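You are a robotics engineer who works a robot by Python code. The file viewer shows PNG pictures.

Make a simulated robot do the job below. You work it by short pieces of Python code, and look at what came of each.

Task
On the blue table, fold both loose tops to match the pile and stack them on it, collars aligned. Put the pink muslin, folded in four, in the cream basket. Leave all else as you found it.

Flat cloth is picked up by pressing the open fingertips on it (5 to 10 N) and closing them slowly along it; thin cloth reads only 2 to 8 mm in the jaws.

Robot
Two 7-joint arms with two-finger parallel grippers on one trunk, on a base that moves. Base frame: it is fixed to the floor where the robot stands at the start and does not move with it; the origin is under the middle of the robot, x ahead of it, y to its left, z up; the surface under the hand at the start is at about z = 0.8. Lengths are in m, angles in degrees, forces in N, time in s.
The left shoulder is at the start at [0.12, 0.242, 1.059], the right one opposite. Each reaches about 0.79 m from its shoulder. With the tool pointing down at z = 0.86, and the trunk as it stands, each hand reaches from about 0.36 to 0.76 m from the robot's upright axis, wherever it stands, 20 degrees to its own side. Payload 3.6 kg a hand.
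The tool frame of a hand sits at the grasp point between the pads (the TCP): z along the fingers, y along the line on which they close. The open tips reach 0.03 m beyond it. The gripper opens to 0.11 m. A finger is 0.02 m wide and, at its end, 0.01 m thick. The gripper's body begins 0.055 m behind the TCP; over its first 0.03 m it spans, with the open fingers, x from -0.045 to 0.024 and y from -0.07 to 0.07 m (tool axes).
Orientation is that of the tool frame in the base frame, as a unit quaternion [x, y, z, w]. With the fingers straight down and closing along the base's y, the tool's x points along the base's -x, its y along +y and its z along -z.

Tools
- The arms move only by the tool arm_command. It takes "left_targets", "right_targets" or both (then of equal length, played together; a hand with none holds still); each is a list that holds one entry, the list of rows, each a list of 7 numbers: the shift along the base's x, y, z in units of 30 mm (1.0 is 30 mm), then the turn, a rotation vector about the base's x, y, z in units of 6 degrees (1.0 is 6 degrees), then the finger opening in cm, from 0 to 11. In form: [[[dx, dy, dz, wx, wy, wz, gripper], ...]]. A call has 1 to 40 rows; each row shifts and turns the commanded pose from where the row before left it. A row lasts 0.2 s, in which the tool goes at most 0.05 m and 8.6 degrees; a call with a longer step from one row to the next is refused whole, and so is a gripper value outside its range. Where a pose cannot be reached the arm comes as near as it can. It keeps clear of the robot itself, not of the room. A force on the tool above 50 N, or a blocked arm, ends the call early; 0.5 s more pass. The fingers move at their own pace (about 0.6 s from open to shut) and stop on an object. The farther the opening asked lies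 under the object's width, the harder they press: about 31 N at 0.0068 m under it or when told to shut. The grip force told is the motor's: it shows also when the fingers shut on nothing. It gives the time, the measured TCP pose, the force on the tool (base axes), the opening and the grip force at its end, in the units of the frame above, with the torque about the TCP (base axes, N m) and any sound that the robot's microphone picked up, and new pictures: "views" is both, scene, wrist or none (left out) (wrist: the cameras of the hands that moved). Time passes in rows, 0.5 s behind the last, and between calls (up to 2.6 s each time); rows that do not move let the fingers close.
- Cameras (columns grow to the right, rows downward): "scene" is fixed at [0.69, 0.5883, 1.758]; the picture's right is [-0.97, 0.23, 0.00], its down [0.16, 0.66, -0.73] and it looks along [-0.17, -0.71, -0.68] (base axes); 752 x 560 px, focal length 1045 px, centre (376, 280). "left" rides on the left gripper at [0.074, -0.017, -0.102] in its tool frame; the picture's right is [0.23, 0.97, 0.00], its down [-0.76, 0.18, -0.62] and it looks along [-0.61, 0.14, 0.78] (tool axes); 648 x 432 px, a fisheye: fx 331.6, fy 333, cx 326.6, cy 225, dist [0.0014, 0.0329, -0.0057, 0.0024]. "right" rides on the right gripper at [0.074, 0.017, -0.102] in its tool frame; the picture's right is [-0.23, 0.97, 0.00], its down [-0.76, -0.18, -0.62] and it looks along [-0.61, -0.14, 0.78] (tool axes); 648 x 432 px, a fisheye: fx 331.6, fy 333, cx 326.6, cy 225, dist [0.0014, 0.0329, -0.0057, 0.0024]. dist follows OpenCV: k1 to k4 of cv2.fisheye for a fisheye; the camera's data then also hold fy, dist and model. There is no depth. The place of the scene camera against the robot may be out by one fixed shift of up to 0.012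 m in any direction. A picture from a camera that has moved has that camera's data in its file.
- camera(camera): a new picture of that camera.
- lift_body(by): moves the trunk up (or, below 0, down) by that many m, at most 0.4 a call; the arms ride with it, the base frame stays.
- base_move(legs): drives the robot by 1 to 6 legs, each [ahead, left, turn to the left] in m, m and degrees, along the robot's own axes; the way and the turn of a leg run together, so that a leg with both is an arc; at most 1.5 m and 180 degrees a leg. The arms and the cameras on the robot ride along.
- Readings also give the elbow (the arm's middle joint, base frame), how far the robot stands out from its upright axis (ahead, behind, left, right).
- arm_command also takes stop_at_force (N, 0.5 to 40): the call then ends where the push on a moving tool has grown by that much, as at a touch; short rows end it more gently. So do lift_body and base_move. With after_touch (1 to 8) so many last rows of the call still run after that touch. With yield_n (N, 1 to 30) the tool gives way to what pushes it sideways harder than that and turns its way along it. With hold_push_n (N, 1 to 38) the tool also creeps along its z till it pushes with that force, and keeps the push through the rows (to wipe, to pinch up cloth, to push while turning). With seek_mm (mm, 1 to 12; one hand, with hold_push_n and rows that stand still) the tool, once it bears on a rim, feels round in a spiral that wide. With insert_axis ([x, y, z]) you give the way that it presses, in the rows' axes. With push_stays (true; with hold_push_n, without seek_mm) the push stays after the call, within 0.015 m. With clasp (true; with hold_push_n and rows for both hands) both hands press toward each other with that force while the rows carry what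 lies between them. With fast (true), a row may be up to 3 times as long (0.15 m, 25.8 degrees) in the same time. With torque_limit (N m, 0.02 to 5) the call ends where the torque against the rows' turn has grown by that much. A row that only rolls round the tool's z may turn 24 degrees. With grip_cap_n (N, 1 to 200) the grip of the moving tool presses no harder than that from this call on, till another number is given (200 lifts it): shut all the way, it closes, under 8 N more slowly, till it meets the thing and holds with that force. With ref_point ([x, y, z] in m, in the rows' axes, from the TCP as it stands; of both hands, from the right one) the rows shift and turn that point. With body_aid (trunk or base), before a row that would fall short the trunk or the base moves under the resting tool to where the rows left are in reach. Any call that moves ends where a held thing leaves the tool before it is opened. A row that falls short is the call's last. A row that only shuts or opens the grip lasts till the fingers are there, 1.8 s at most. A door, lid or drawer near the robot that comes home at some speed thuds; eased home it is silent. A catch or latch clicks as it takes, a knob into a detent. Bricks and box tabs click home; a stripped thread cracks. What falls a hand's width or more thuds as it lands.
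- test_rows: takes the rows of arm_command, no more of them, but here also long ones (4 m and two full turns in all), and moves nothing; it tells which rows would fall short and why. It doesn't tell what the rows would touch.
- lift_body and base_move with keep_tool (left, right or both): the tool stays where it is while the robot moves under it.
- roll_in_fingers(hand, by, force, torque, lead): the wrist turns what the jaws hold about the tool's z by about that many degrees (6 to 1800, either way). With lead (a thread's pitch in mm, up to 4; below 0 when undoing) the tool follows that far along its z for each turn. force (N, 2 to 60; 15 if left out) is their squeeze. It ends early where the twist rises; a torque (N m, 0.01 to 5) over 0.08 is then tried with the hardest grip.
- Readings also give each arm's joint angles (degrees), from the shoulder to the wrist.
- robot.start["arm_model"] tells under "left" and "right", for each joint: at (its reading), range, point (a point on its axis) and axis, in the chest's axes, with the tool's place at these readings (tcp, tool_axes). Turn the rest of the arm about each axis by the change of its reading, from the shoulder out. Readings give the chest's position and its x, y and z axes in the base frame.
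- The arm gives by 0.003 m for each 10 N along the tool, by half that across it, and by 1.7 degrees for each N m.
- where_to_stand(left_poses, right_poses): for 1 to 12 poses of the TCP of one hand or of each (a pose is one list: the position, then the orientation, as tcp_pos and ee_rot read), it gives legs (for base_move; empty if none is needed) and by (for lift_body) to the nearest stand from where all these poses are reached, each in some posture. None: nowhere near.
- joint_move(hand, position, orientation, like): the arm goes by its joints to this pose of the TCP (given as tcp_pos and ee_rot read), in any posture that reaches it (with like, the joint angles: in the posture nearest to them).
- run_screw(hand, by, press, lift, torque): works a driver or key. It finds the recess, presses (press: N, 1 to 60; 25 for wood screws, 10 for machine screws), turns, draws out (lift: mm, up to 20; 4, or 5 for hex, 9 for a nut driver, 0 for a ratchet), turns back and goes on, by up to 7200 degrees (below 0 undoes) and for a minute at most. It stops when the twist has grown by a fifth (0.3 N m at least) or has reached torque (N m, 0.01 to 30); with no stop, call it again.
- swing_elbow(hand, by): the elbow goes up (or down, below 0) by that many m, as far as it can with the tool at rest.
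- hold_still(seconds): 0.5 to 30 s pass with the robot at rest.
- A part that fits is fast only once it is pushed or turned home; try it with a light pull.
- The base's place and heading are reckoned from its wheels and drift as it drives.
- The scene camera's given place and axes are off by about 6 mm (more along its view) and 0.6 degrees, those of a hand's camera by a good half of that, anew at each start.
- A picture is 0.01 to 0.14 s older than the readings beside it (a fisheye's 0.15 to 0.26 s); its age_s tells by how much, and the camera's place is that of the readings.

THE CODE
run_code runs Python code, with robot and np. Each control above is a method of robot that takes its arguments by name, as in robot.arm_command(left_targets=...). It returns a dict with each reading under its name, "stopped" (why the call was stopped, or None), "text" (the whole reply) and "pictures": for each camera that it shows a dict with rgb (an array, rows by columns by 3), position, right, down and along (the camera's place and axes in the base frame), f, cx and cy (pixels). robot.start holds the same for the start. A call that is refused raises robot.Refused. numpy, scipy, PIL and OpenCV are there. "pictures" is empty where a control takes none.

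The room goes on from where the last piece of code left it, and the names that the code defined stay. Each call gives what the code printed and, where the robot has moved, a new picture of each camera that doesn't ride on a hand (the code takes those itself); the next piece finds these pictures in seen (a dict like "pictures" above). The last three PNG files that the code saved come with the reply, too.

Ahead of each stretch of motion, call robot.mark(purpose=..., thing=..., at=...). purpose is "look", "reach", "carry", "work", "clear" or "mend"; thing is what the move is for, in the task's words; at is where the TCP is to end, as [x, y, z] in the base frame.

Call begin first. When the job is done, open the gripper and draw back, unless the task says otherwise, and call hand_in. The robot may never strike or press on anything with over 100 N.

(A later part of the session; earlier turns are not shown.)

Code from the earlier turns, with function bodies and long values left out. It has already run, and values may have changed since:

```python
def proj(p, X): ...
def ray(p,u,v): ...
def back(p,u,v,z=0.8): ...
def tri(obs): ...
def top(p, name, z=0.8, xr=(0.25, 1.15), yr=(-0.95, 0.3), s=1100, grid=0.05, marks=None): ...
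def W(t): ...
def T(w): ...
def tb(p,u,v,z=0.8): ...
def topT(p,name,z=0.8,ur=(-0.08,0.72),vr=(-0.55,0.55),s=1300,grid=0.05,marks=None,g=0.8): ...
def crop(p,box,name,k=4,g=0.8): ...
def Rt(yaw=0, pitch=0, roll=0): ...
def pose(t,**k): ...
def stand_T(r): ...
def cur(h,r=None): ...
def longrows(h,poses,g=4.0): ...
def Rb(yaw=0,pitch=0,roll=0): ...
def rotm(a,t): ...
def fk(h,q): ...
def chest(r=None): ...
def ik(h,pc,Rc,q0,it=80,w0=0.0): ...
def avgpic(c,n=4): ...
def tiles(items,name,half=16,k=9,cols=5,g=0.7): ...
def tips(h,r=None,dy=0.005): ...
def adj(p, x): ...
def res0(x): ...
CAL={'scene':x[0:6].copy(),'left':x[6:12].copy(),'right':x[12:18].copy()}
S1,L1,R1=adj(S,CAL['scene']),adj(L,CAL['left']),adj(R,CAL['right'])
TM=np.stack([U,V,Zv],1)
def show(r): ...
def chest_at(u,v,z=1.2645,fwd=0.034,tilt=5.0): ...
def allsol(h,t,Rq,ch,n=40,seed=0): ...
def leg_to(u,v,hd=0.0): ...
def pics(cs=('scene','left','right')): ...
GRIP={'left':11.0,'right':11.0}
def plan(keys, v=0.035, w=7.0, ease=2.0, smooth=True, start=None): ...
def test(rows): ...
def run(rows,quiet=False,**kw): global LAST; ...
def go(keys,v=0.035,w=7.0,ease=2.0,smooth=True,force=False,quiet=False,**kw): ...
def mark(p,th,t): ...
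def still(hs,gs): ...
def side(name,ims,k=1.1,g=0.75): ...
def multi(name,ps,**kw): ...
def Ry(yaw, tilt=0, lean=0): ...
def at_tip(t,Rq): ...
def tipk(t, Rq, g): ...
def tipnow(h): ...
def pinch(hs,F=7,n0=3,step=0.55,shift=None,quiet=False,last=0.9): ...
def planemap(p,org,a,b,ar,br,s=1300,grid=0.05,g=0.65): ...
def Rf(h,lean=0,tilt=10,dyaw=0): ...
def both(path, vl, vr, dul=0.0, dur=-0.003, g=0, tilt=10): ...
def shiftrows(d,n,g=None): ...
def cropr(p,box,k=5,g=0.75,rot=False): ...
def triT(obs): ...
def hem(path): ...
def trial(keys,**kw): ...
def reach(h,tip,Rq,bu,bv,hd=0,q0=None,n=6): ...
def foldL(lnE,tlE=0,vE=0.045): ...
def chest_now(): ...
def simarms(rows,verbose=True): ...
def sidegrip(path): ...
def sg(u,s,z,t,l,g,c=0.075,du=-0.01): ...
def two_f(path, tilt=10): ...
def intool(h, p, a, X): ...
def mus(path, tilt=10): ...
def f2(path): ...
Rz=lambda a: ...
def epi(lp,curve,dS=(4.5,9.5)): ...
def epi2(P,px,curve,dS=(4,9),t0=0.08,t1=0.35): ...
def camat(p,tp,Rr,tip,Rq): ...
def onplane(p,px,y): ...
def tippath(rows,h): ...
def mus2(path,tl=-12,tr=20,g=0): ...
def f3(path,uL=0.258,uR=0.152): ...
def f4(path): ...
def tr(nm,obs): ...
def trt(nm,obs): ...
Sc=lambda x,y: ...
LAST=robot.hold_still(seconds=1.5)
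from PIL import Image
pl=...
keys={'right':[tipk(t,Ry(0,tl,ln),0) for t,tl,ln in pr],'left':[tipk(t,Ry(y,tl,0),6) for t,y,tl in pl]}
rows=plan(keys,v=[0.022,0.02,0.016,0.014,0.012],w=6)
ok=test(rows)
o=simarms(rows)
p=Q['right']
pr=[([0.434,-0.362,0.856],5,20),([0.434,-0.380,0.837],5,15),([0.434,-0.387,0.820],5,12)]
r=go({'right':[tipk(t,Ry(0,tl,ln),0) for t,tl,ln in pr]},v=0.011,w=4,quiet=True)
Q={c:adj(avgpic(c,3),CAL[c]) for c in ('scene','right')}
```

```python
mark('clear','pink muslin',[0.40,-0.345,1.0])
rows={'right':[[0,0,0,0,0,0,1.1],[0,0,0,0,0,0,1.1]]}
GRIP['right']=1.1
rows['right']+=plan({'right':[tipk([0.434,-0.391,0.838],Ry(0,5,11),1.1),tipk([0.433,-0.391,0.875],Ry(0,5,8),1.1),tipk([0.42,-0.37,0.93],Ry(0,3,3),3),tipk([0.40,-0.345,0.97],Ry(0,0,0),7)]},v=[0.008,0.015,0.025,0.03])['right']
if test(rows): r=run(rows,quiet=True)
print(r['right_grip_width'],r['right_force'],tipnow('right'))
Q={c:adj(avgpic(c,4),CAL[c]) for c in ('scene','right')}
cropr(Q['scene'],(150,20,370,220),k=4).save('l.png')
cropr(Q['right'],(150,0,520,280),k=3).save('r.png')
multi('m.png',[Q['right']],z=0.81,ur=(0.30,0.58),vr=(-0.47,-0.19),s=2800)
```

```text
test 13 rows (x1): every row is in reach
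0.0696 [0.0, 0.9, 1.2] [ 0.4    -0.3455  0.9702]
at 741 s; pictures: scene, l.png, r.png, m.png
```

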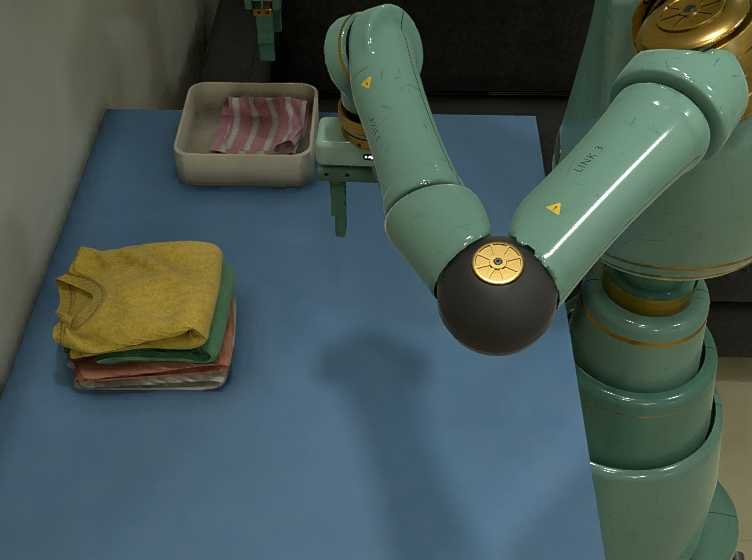

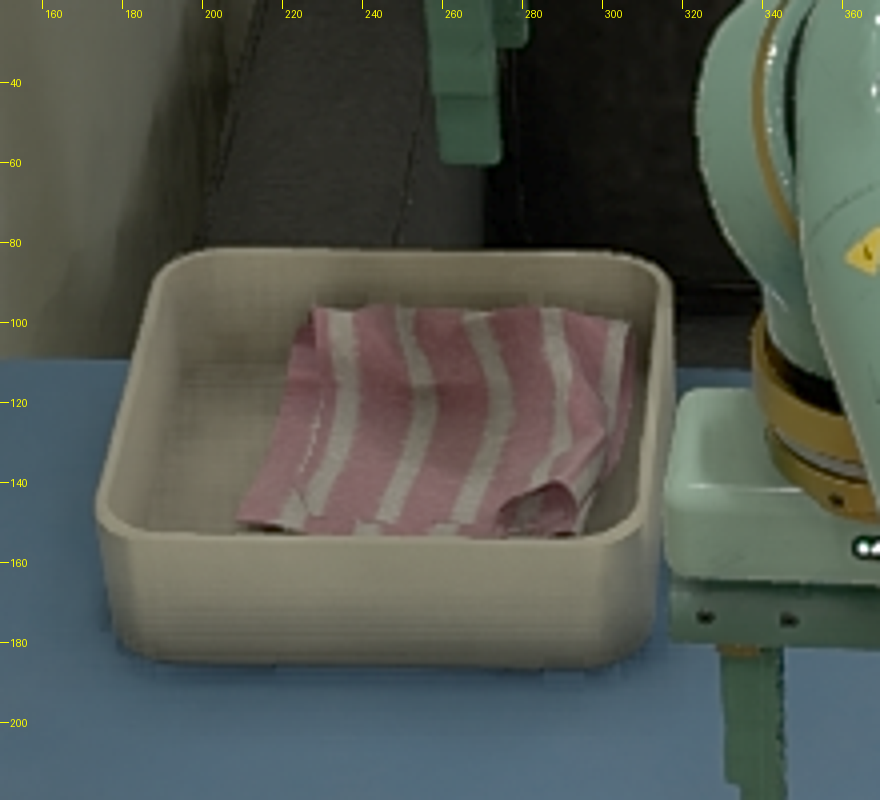

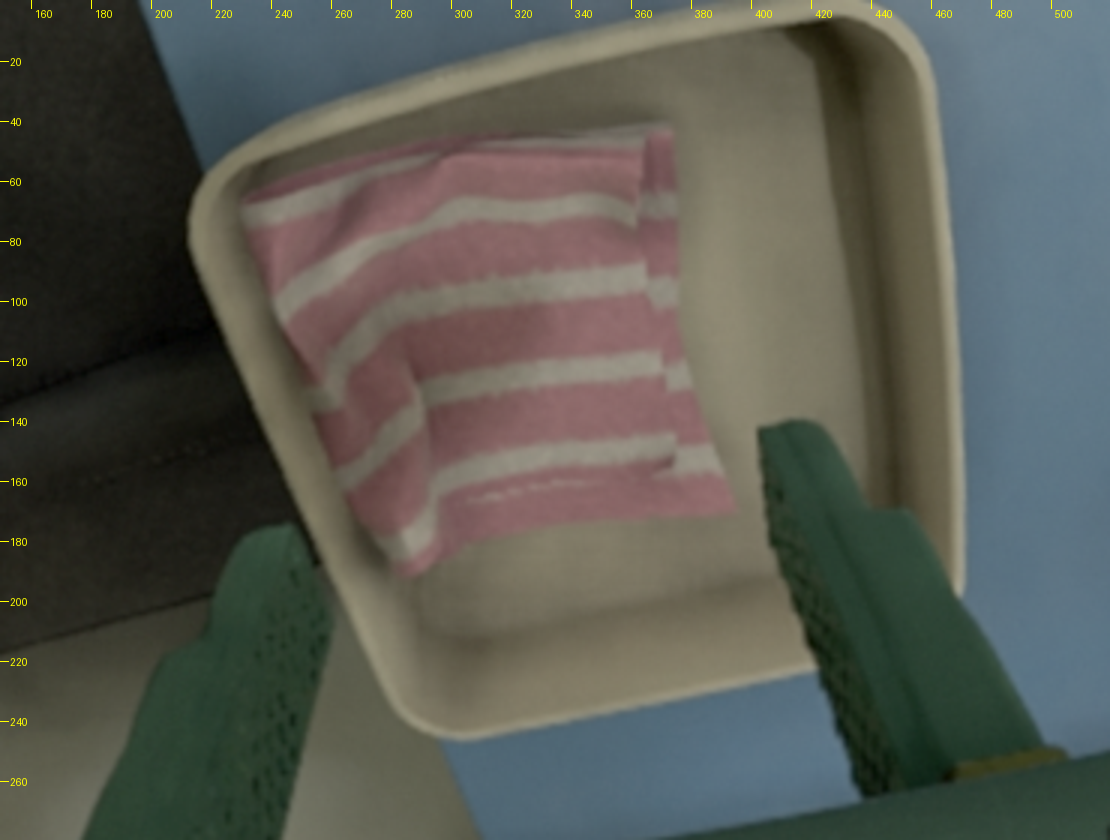

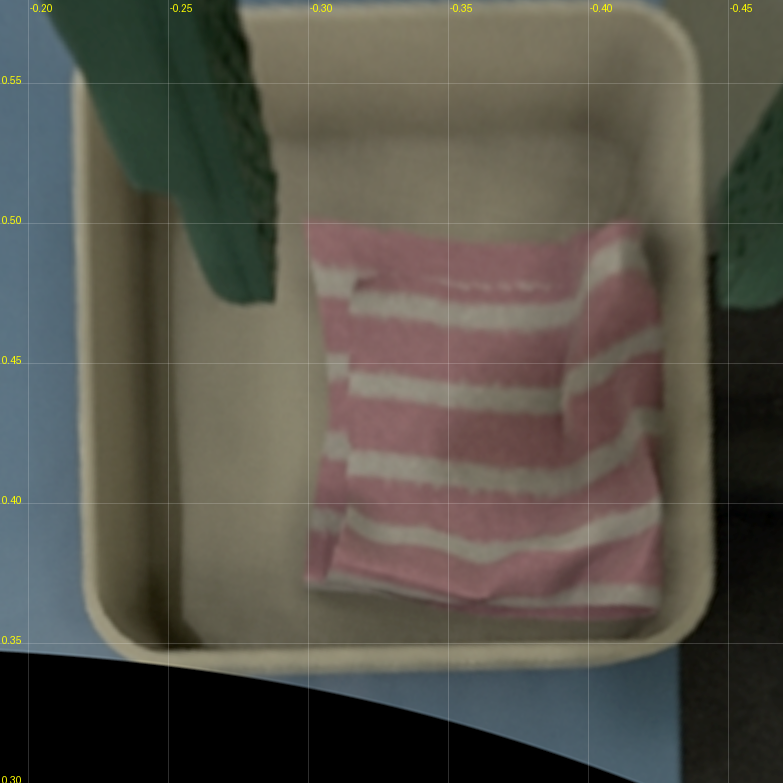

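```python
S=Q['scene'];p=Q['right']
print('rim check',tb(S,245,81.5,0.862),tb(S,230,154,0.862),tb(S,317,110,0.862),tb(S,181,115,0.862))
for nm,a,b in [('far corner',(228,96.5),(287,191)),('s9',(234,97.5),(279,184)),('s8',(250,97),(263,159)),('s7',(269,97.5),(255,134)),('s6',(288,97),(242,103)),('s5',(304,100),(232,71)),('freecorner',(208.5,149.5),(394,170)),('loop',(290,141),(364,52))]:
    print(nm,triT([(S,*a),(p,*b)]), triT([(S,a[0]+4.5*0,a[1]+0),(p,*b)])[0]*0)
print(CAL)
```

```text
rim check [ 0.459 -0.435  0.862] [ 0.4589 -0.2487  0.862 ] [ 0.3424 -0.3612  0.862 ] [ 0.5438 -0.3425  0.862 ]
far corner (array([ 0.4789, -0.4016,  0.8537]), [array([2. , 1.5]), array([-0.1,  4.2])]) [ 0. -0.  0.]
s9 (array([ 0.4716, -0.4075,  0.8489]), [array([1.5, 1. ]), array([-0.,  3.])]) [ 0. -0.  0.]
s8 (array([ 0.4468, -0.4146,  0.8451]), [array([2.3, 1.2]), array([0.3, 4.4])]) [ 0. -0.  0.]
s7 (array([ 0.4188, -0.4116,  0.8482]), [array([1. , 0.4]), array([0.3, 2. ])]) [ 0. -0.  0.]
s6 (array([ 0.3894, -0.4123,  0.8495]), [array([1. , 0.3]), array([0.4, 1.9])]) [ 0. -0.  0.]
s5 (array([ 0.3638, -0.4126,  0.8444]), [array([1.7, 0.2]), array([1. , 3.2])]) [ 0. -0.  0.]
freecorner (array([ 0.4968, -0.302 ,  0.8265]), [array([2.8, 1.7]), array([0. , 4.9])]) [ 0. -0.  0.]
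loop (array([ 0.3766, -0.3103,  0.8408]), [array([2.1, 0.4]), array([0.8, 3.9])]) [ 0. -0.  0.]
{'scene': array([ 0.0024, -0.0089,  0.0065, -0.0122,  0.0013, -0.0021]), 'left': array([ 0.0041,  0.0024,  0.0026, -0.0016, -0.0029,  0.0047]), 'right': array([ 0.0004, -0.0014, -0.0003, -0.0085,  0.0025,  0.0011])}
at 741 s; pictures: none, as the robot has not moved
```

```python
mark('mend','pink muslin',[0.43,-0.318,0.837])
r=go({'right':[tipk([0.422,-0.339,0.89],Ry(0,3,0),0),tipk([0.43,-0.337,0.812],Ry(0,4,0),0)]},v=[0.03,0.022],quiet=True)
d=TM@np.array([0,0.002,0])/0.03
rows={'right':[[0,0,0,0,0,0,0]]*3+[[*map(float,d),0,0,0,0]]*9+[[0,0,0,0,0,0,0]]}
r=run(rows,hold_push_n=4,quiet=True)
print(r['right_force'],tipnow('right'))
Q={c:adj(avgpic(c,4),CAL[c]) for c in ('scene','right')}
cropr(Q['scene'],(150,20,370,220),k=4).save('l.png')
cropr(Q['right'],(0,0,648,400),k=2).save('r.png')
multi('m.png',[Q['right']],z=0.81,ur=(0.30,0.58),vr=(-0.47,-0.19),s=2800)
```

```text
test 9 rows (x1): every row is in reach
[0.1, -0.2, 2.2] [ 0.4295 -0.3197  0.8052]
at 746 s; pictures: scene, l.png, r.png, m.png
```

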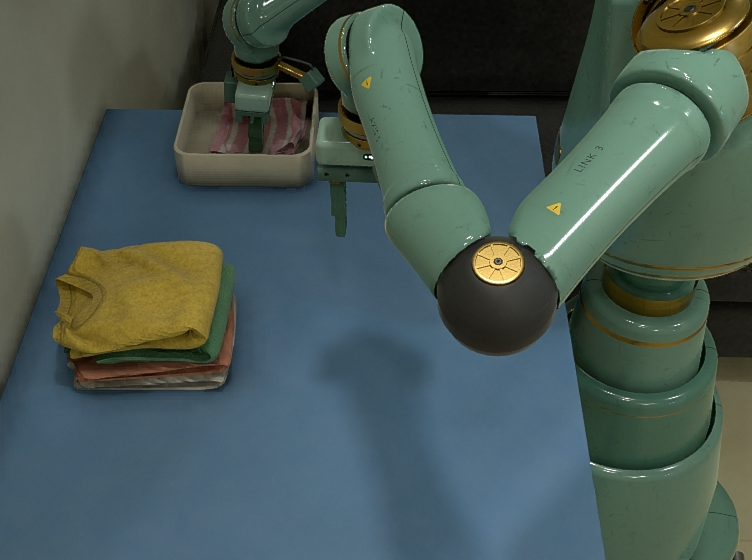

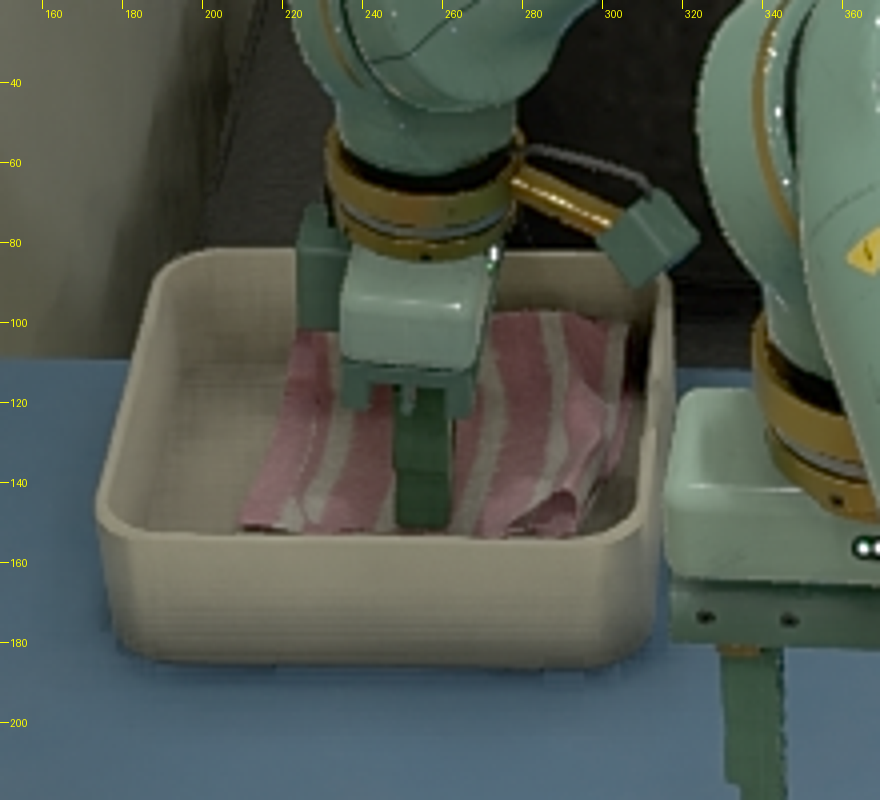

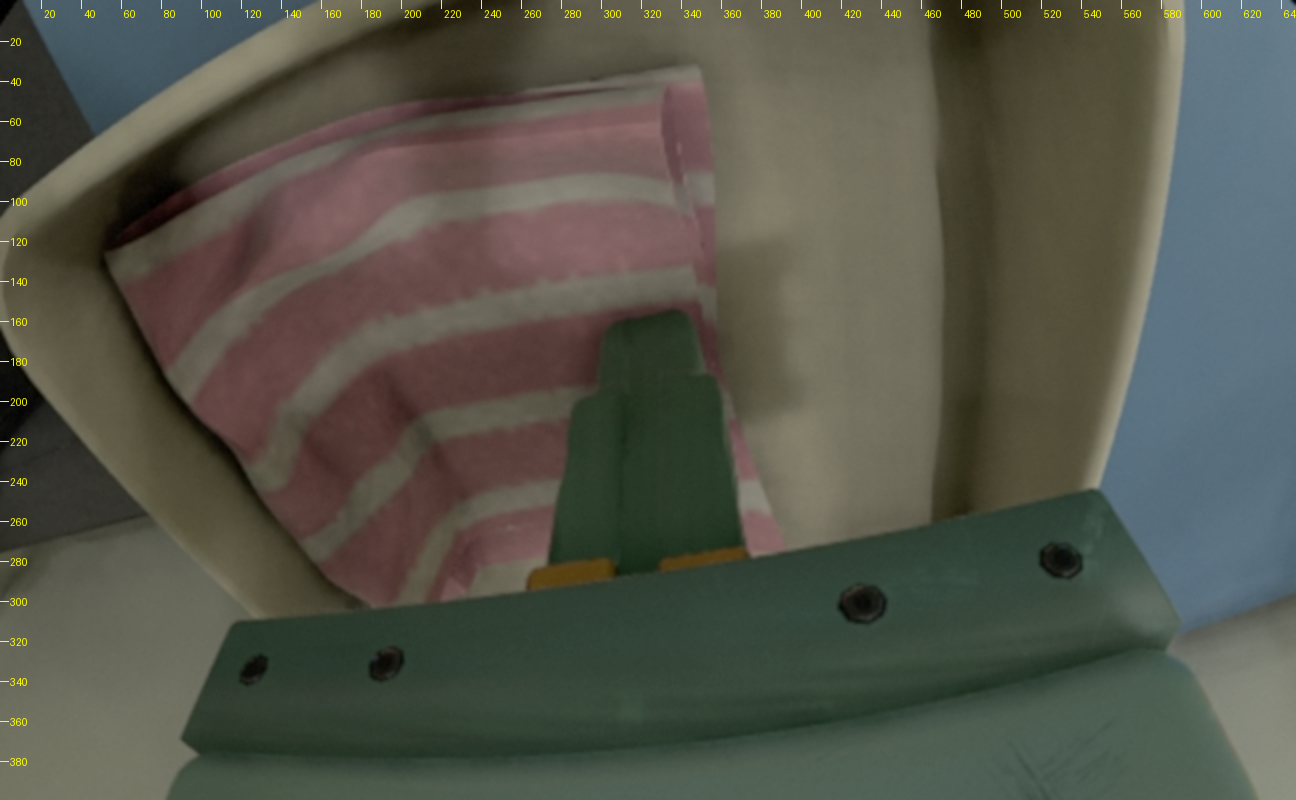

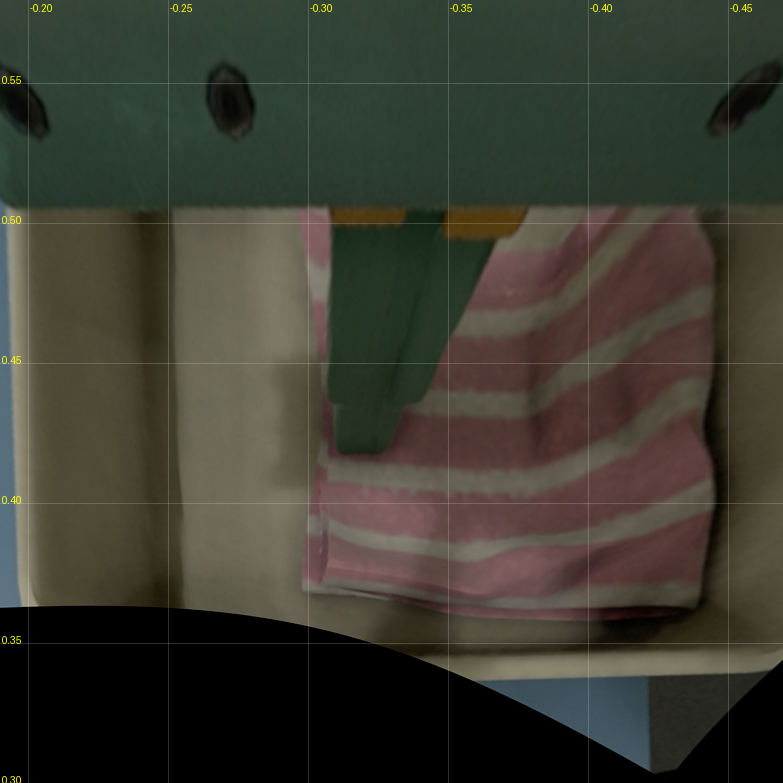

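```python
d=TM@np.array([0,0.002,0])/0.03
rows={'right':[[0,0,0,0,0,0,0]]*8+[[*map(float,d),0,0,0,0]]*5+[[0,0,0,0,0,0,0]]}
r=run(rows,hold_push_n=8,quiet=True)
print(r['right_force'],tipnow('right'));print(r['text'][-700:])
Q={c:adj(avgpic(c,4),CAL[c]) for c in ('scene','right')}
cropr(Q['scene'],(150,20,370,220),k=4).save('l.png')
cropr(Q['right'],(0,0,648,400),k=2).save('r.png')
multi('m.png',[Q['right']],z=0.81,ur=(0.30,0.58),vr=(-0.47,-0.19),s=2800)
```

```text
[-1.0, -2.2, 7.8] [ 0.431  -0.3105  0.8048]
6, -63.4, 132.0, 126.8, -125.9, 27.0]
left_elbow: [0.45, 0.059, 1.1946]
right_tcp_pos: [0.5628, -0.6866, 0.8347]
right_ee_rot: [0.127, 0.991, -0.007, 0.036]
right_force: [-1.0, -2.2, 7.8]
right_ft_torque: [-0.1, 0.06, -0.01]
right_grip_width: 0.0
right_finger_force: 20.9
right_joint angles: [72.0, 14.4, -94.6, 47.3, 98.6, -75.5, 52.2]
right_elbow: [0.287, -0.7251, 1.1391]
right joints allow a turn about the tool's z of: [120.0, -220.0]
trunk travel left (down, up): [-0.377, 0.386]
robot x, y, heading: [0.0772, -0.3373, -20.5]
stands out: [0.62, 0.28, 0.57, 0.36]
chest position: [0.1038, -0.3462, 1.2635]
chest axes: [[0.9338, -0.3469, -0.087], [0.3483, 0.9374, 0.0], [0.0815, -0.0303, 0.9962]]
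at 749 s; pictures: scene, l.png, r.png, m.png
```

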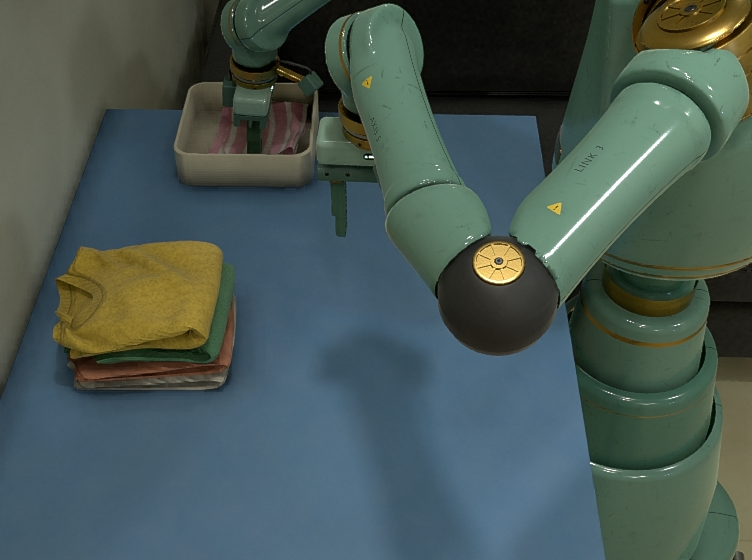

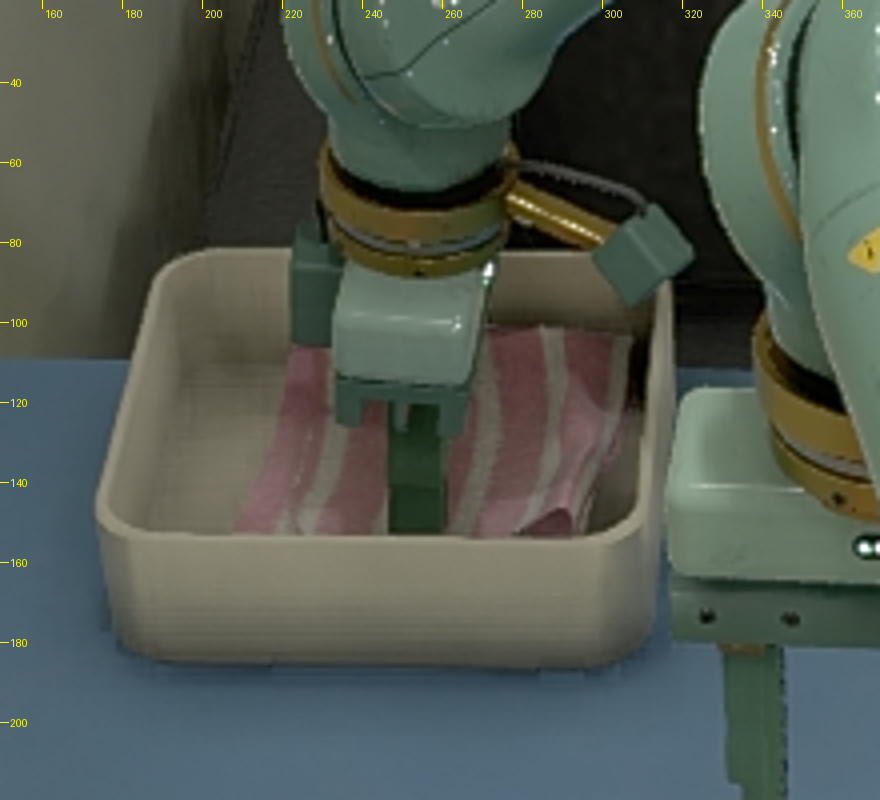

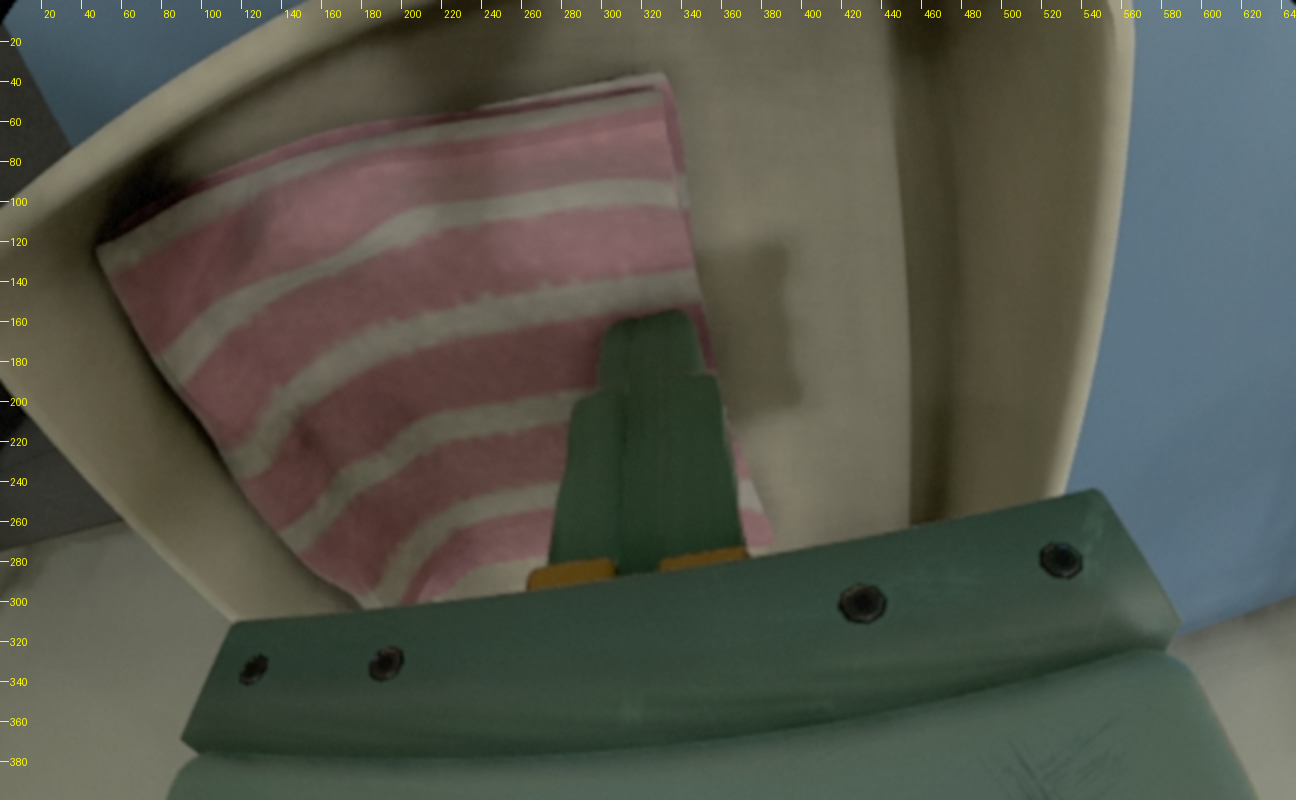

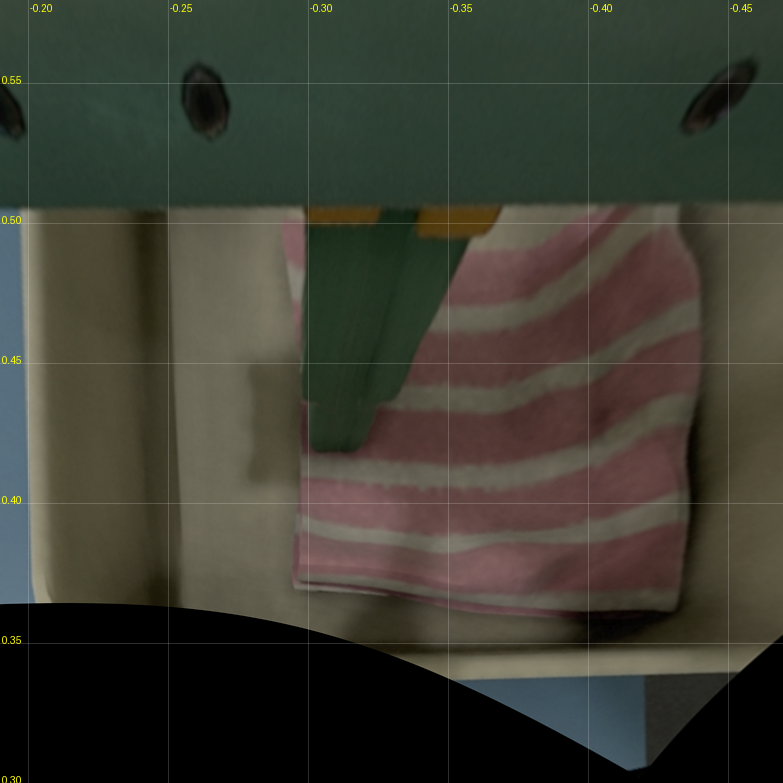

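```python
rows={'right':[[0,0,0,0,0,0,0]]*2+[[*map(float,d),0,0,0,0]]*7+[[0,0,0,0,0,0,0]]}
r=run(rows,hold_push_n=9,quiet=True)
print(r['right_force'],tipnow('right'))
Q={c:adj(avgpic(c,4),CAL[c]) for c in ('scene','right')}
cropr(Q['scene'],(150,20,370,220),k=4).save('l.png')
cropr(Q['right'],(0,0,648,400),k=2).save('r.png')
multi('m.png',[Q['right']],z=0.81,ur=(0.30,0.58),vr=(-0.47,-0.19),s=2800)
```

```text
[-0.7, -2.1, 9.0] [ 0.4309 -0.2967  0.8043]
at 752 s; pictures: scene, l.png, r.png, m.png
```

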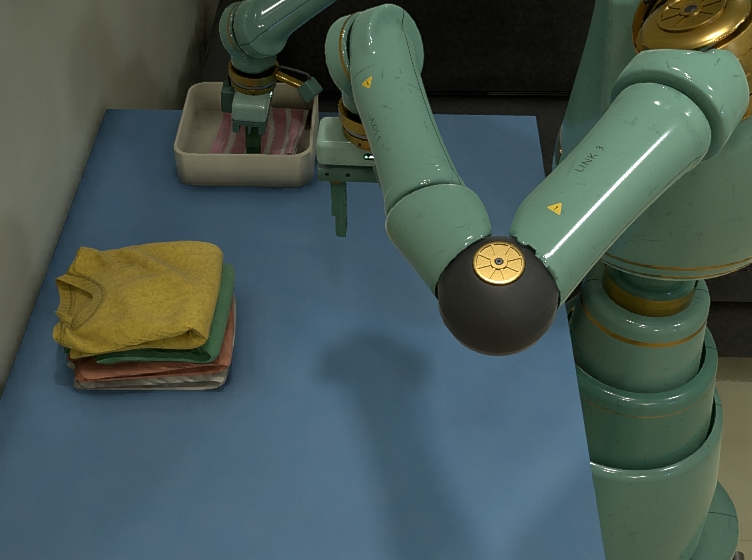

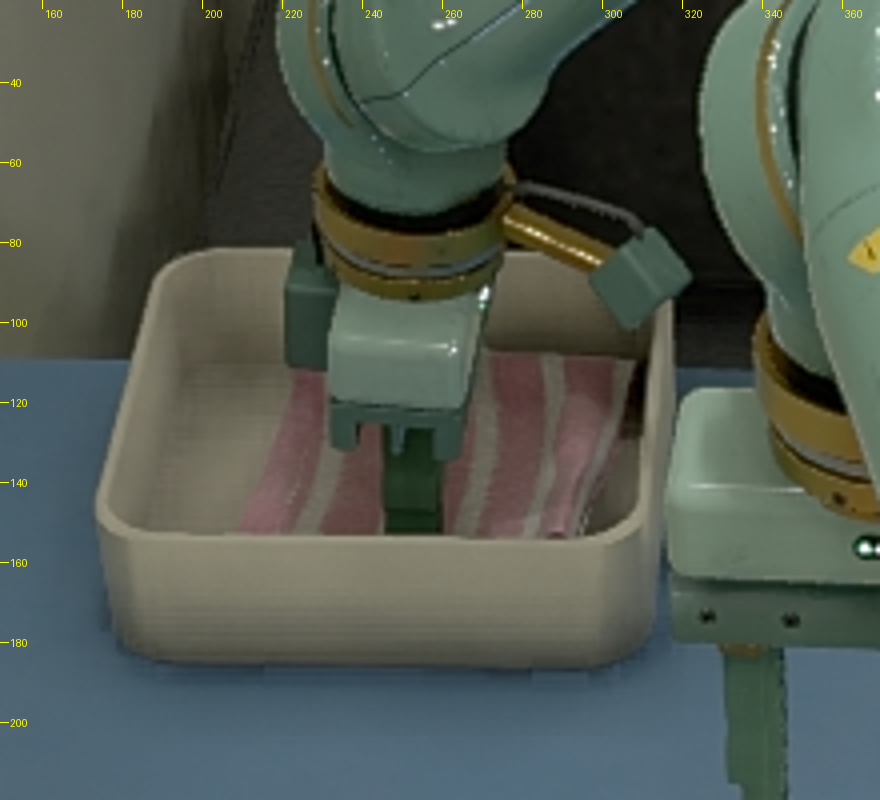

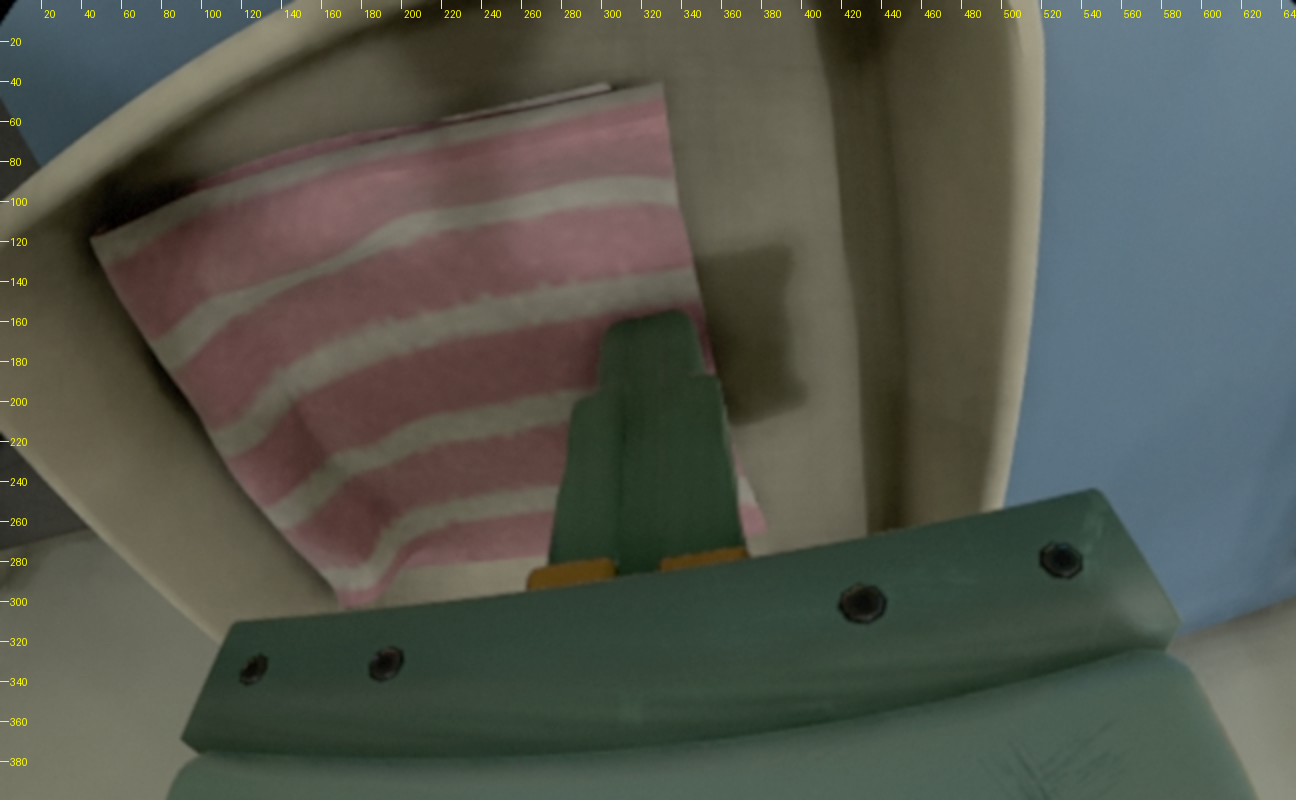

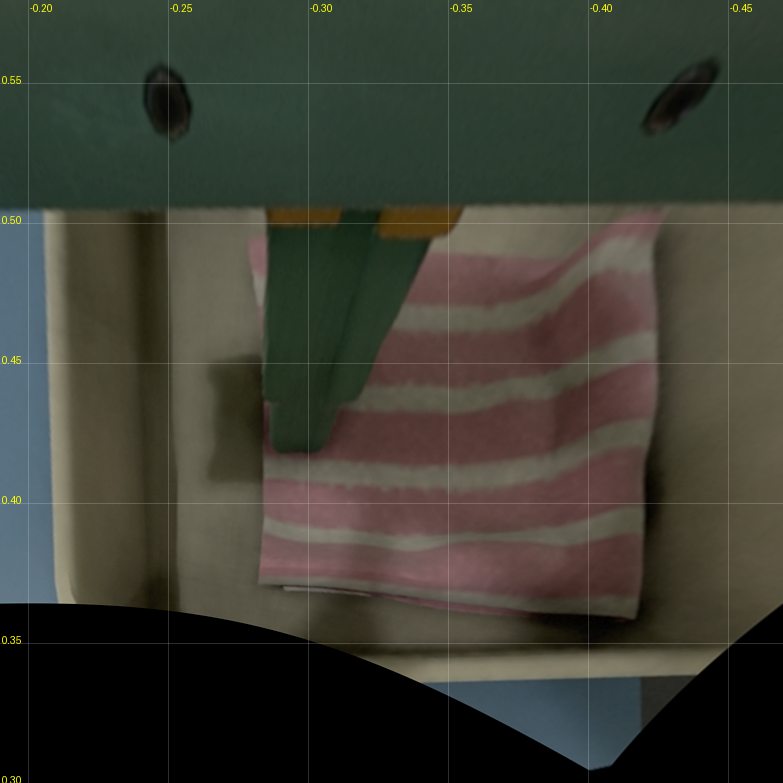

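```python
mark('clear','pink muslin',[0.375,-0.325,1.03])
r=go({'right':[tipk([0.431,-0.297,0.825],Ry(0,4,0),0),tipk([0.428,-0.299,0.88],Ry(0,3,0),0),tipk([0.405,-0.312,0.95],Ry(0,3,0),4),tipk([0.375,-0.325,1.0],Ry(0,3,0),8)]},v=[0.01,0.022,0.03,0.03],quiet=True)
Q={c:adj(avgpic(c,4),CAL[c]) for c in ('scene','right','left')}
cropr(Q['scene'],(30,60,370,410),k=3).save('l.png')
cropr(Q['right'],(150,0,520,280),k=3).save('r.png')
multi('m.png',[Q['right']],z=0.81,ur=(0.30,0.58),vr=(-0.47,-0.19),s=2800)
```

```text
test 12 rows (x1): every row is in reach
at 754 s; pictures: scene, l.png, r.png, m.png
```

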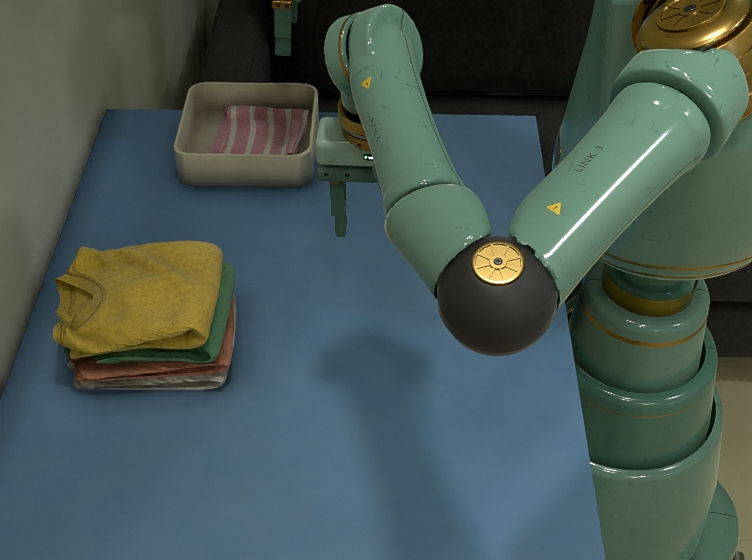

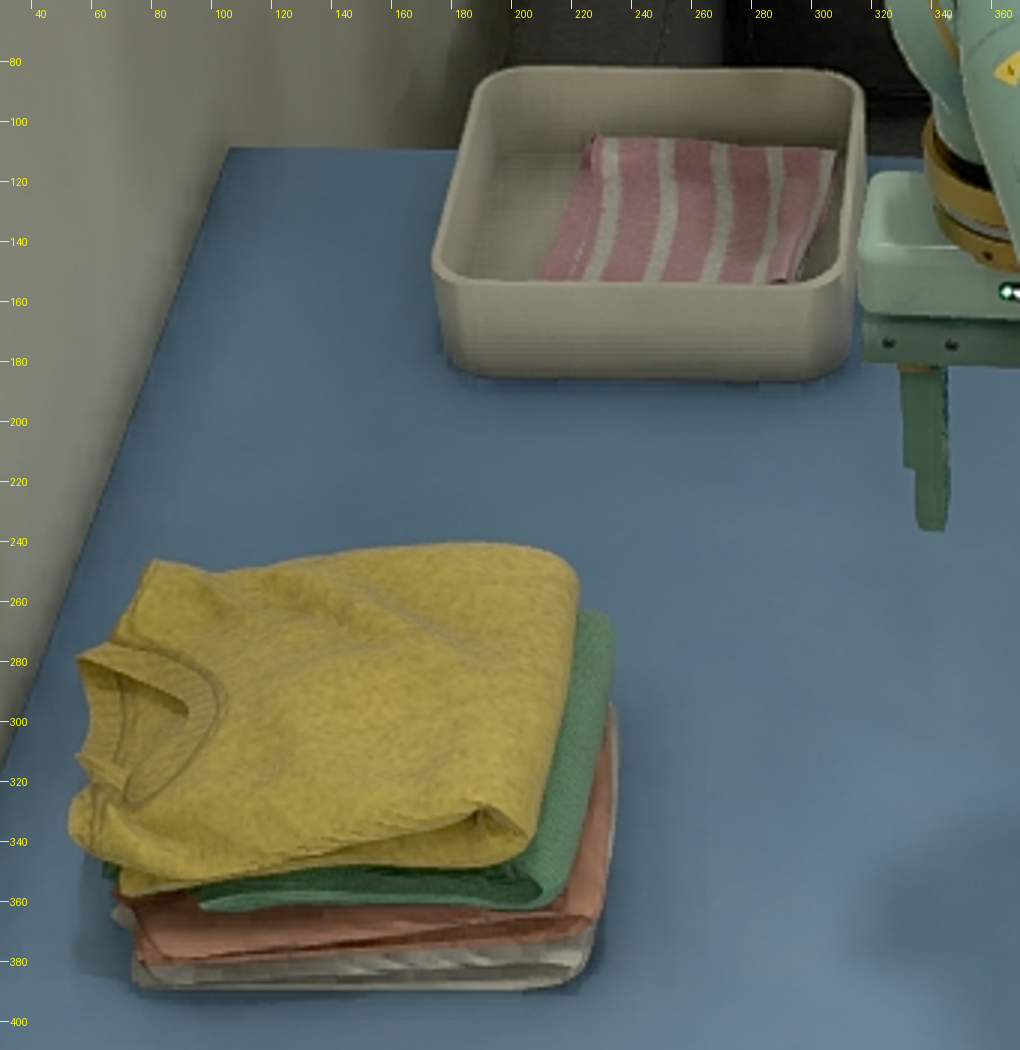

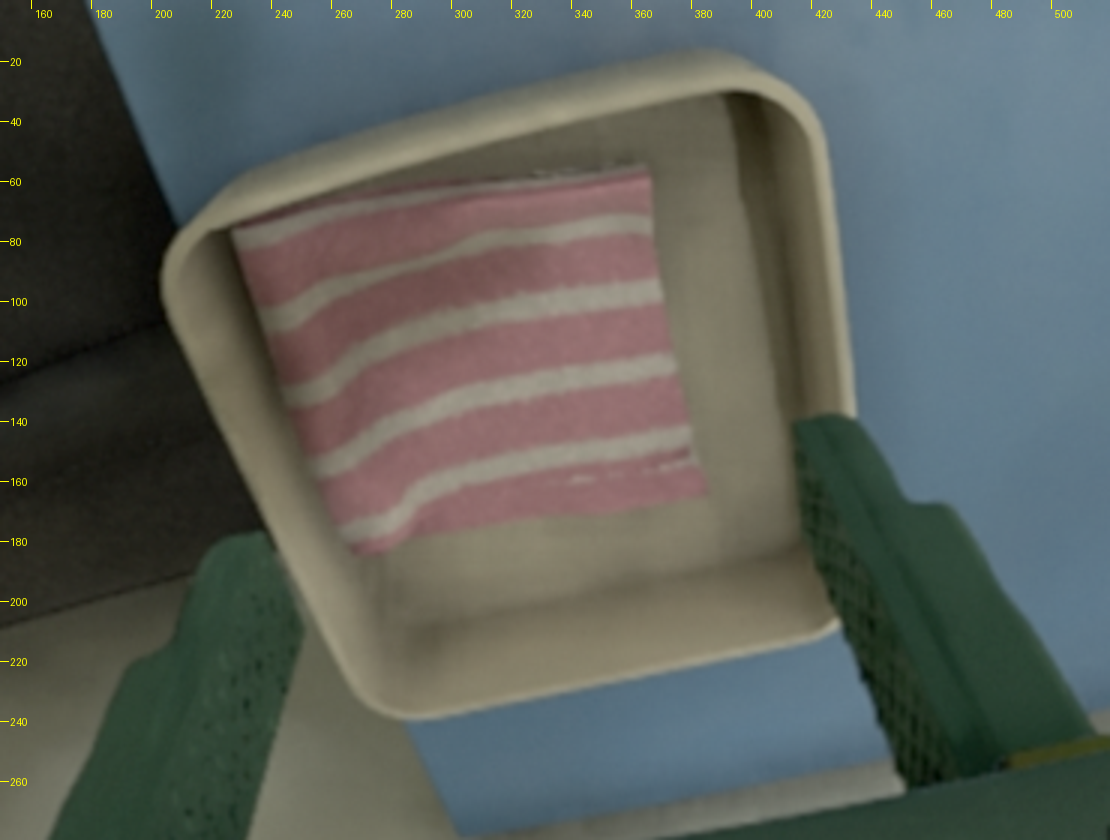

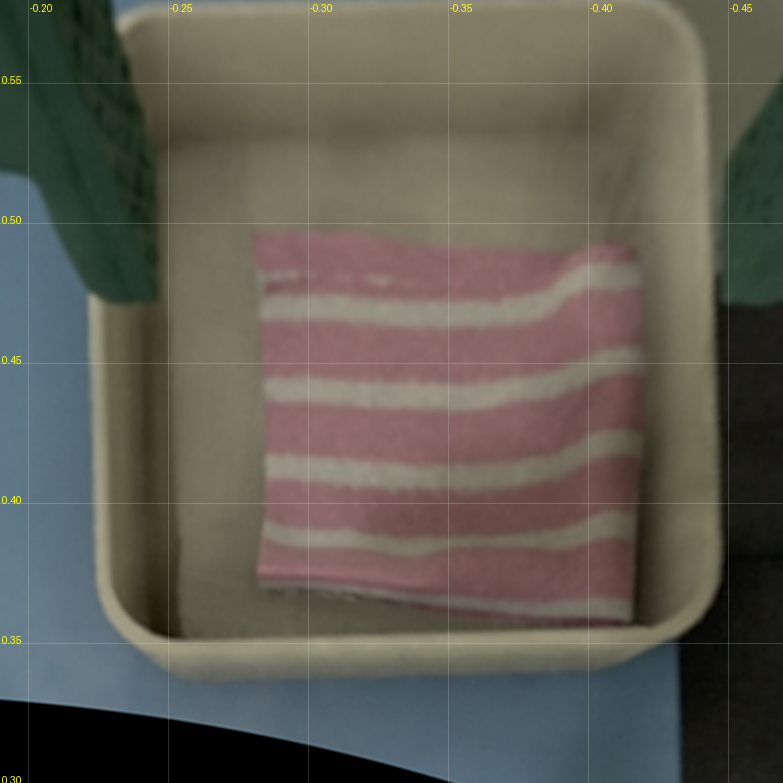

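```python
Image.fromarray(np.hstack([S1['rgb'],Q['scene']['rgb']])).save('cmp.png')
cropr(Q['left'],(300,0,648,280),k=3).save('l.png')
print(tipnow('left'),tipnow('right'),LAST['left_grip_width'],LAST['right_grip_width'])
```

```text
[0.2397 0.1195 1.0247] [ 0.3742 -0.3232  0.9967] 0.0589 0.08
at 754 s; pictures: cmp.png, l.png
```

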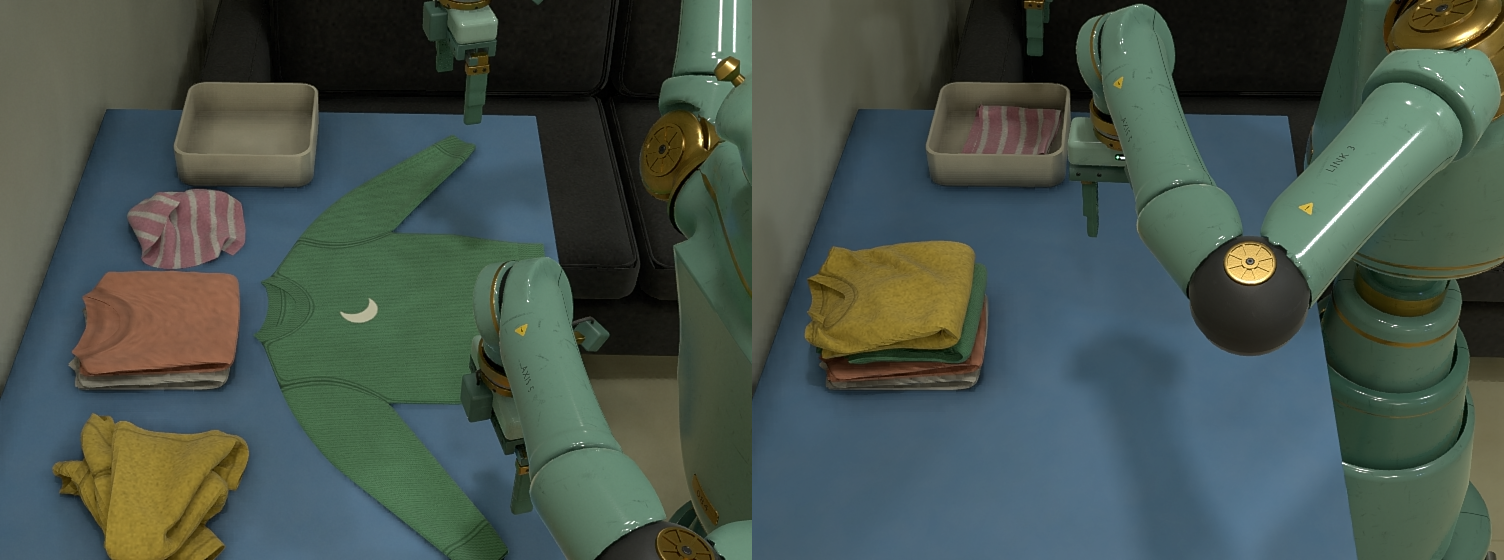

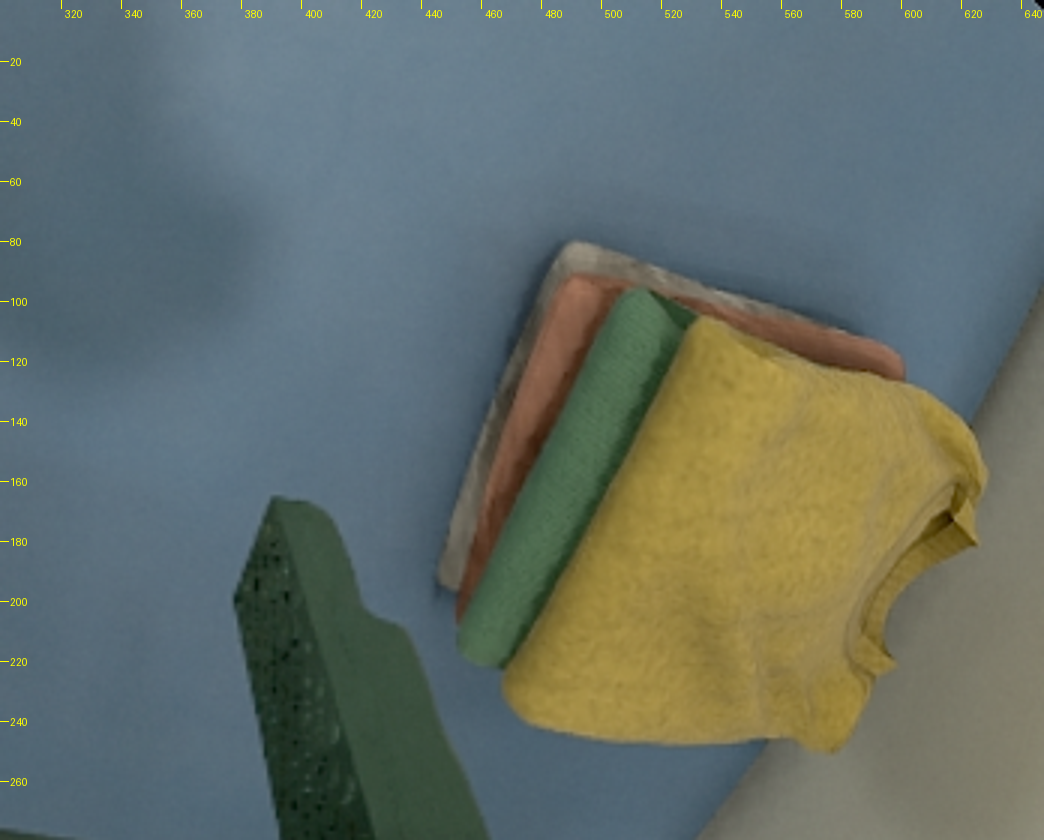

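Request:
hand_in()

```text
Handed in.
```

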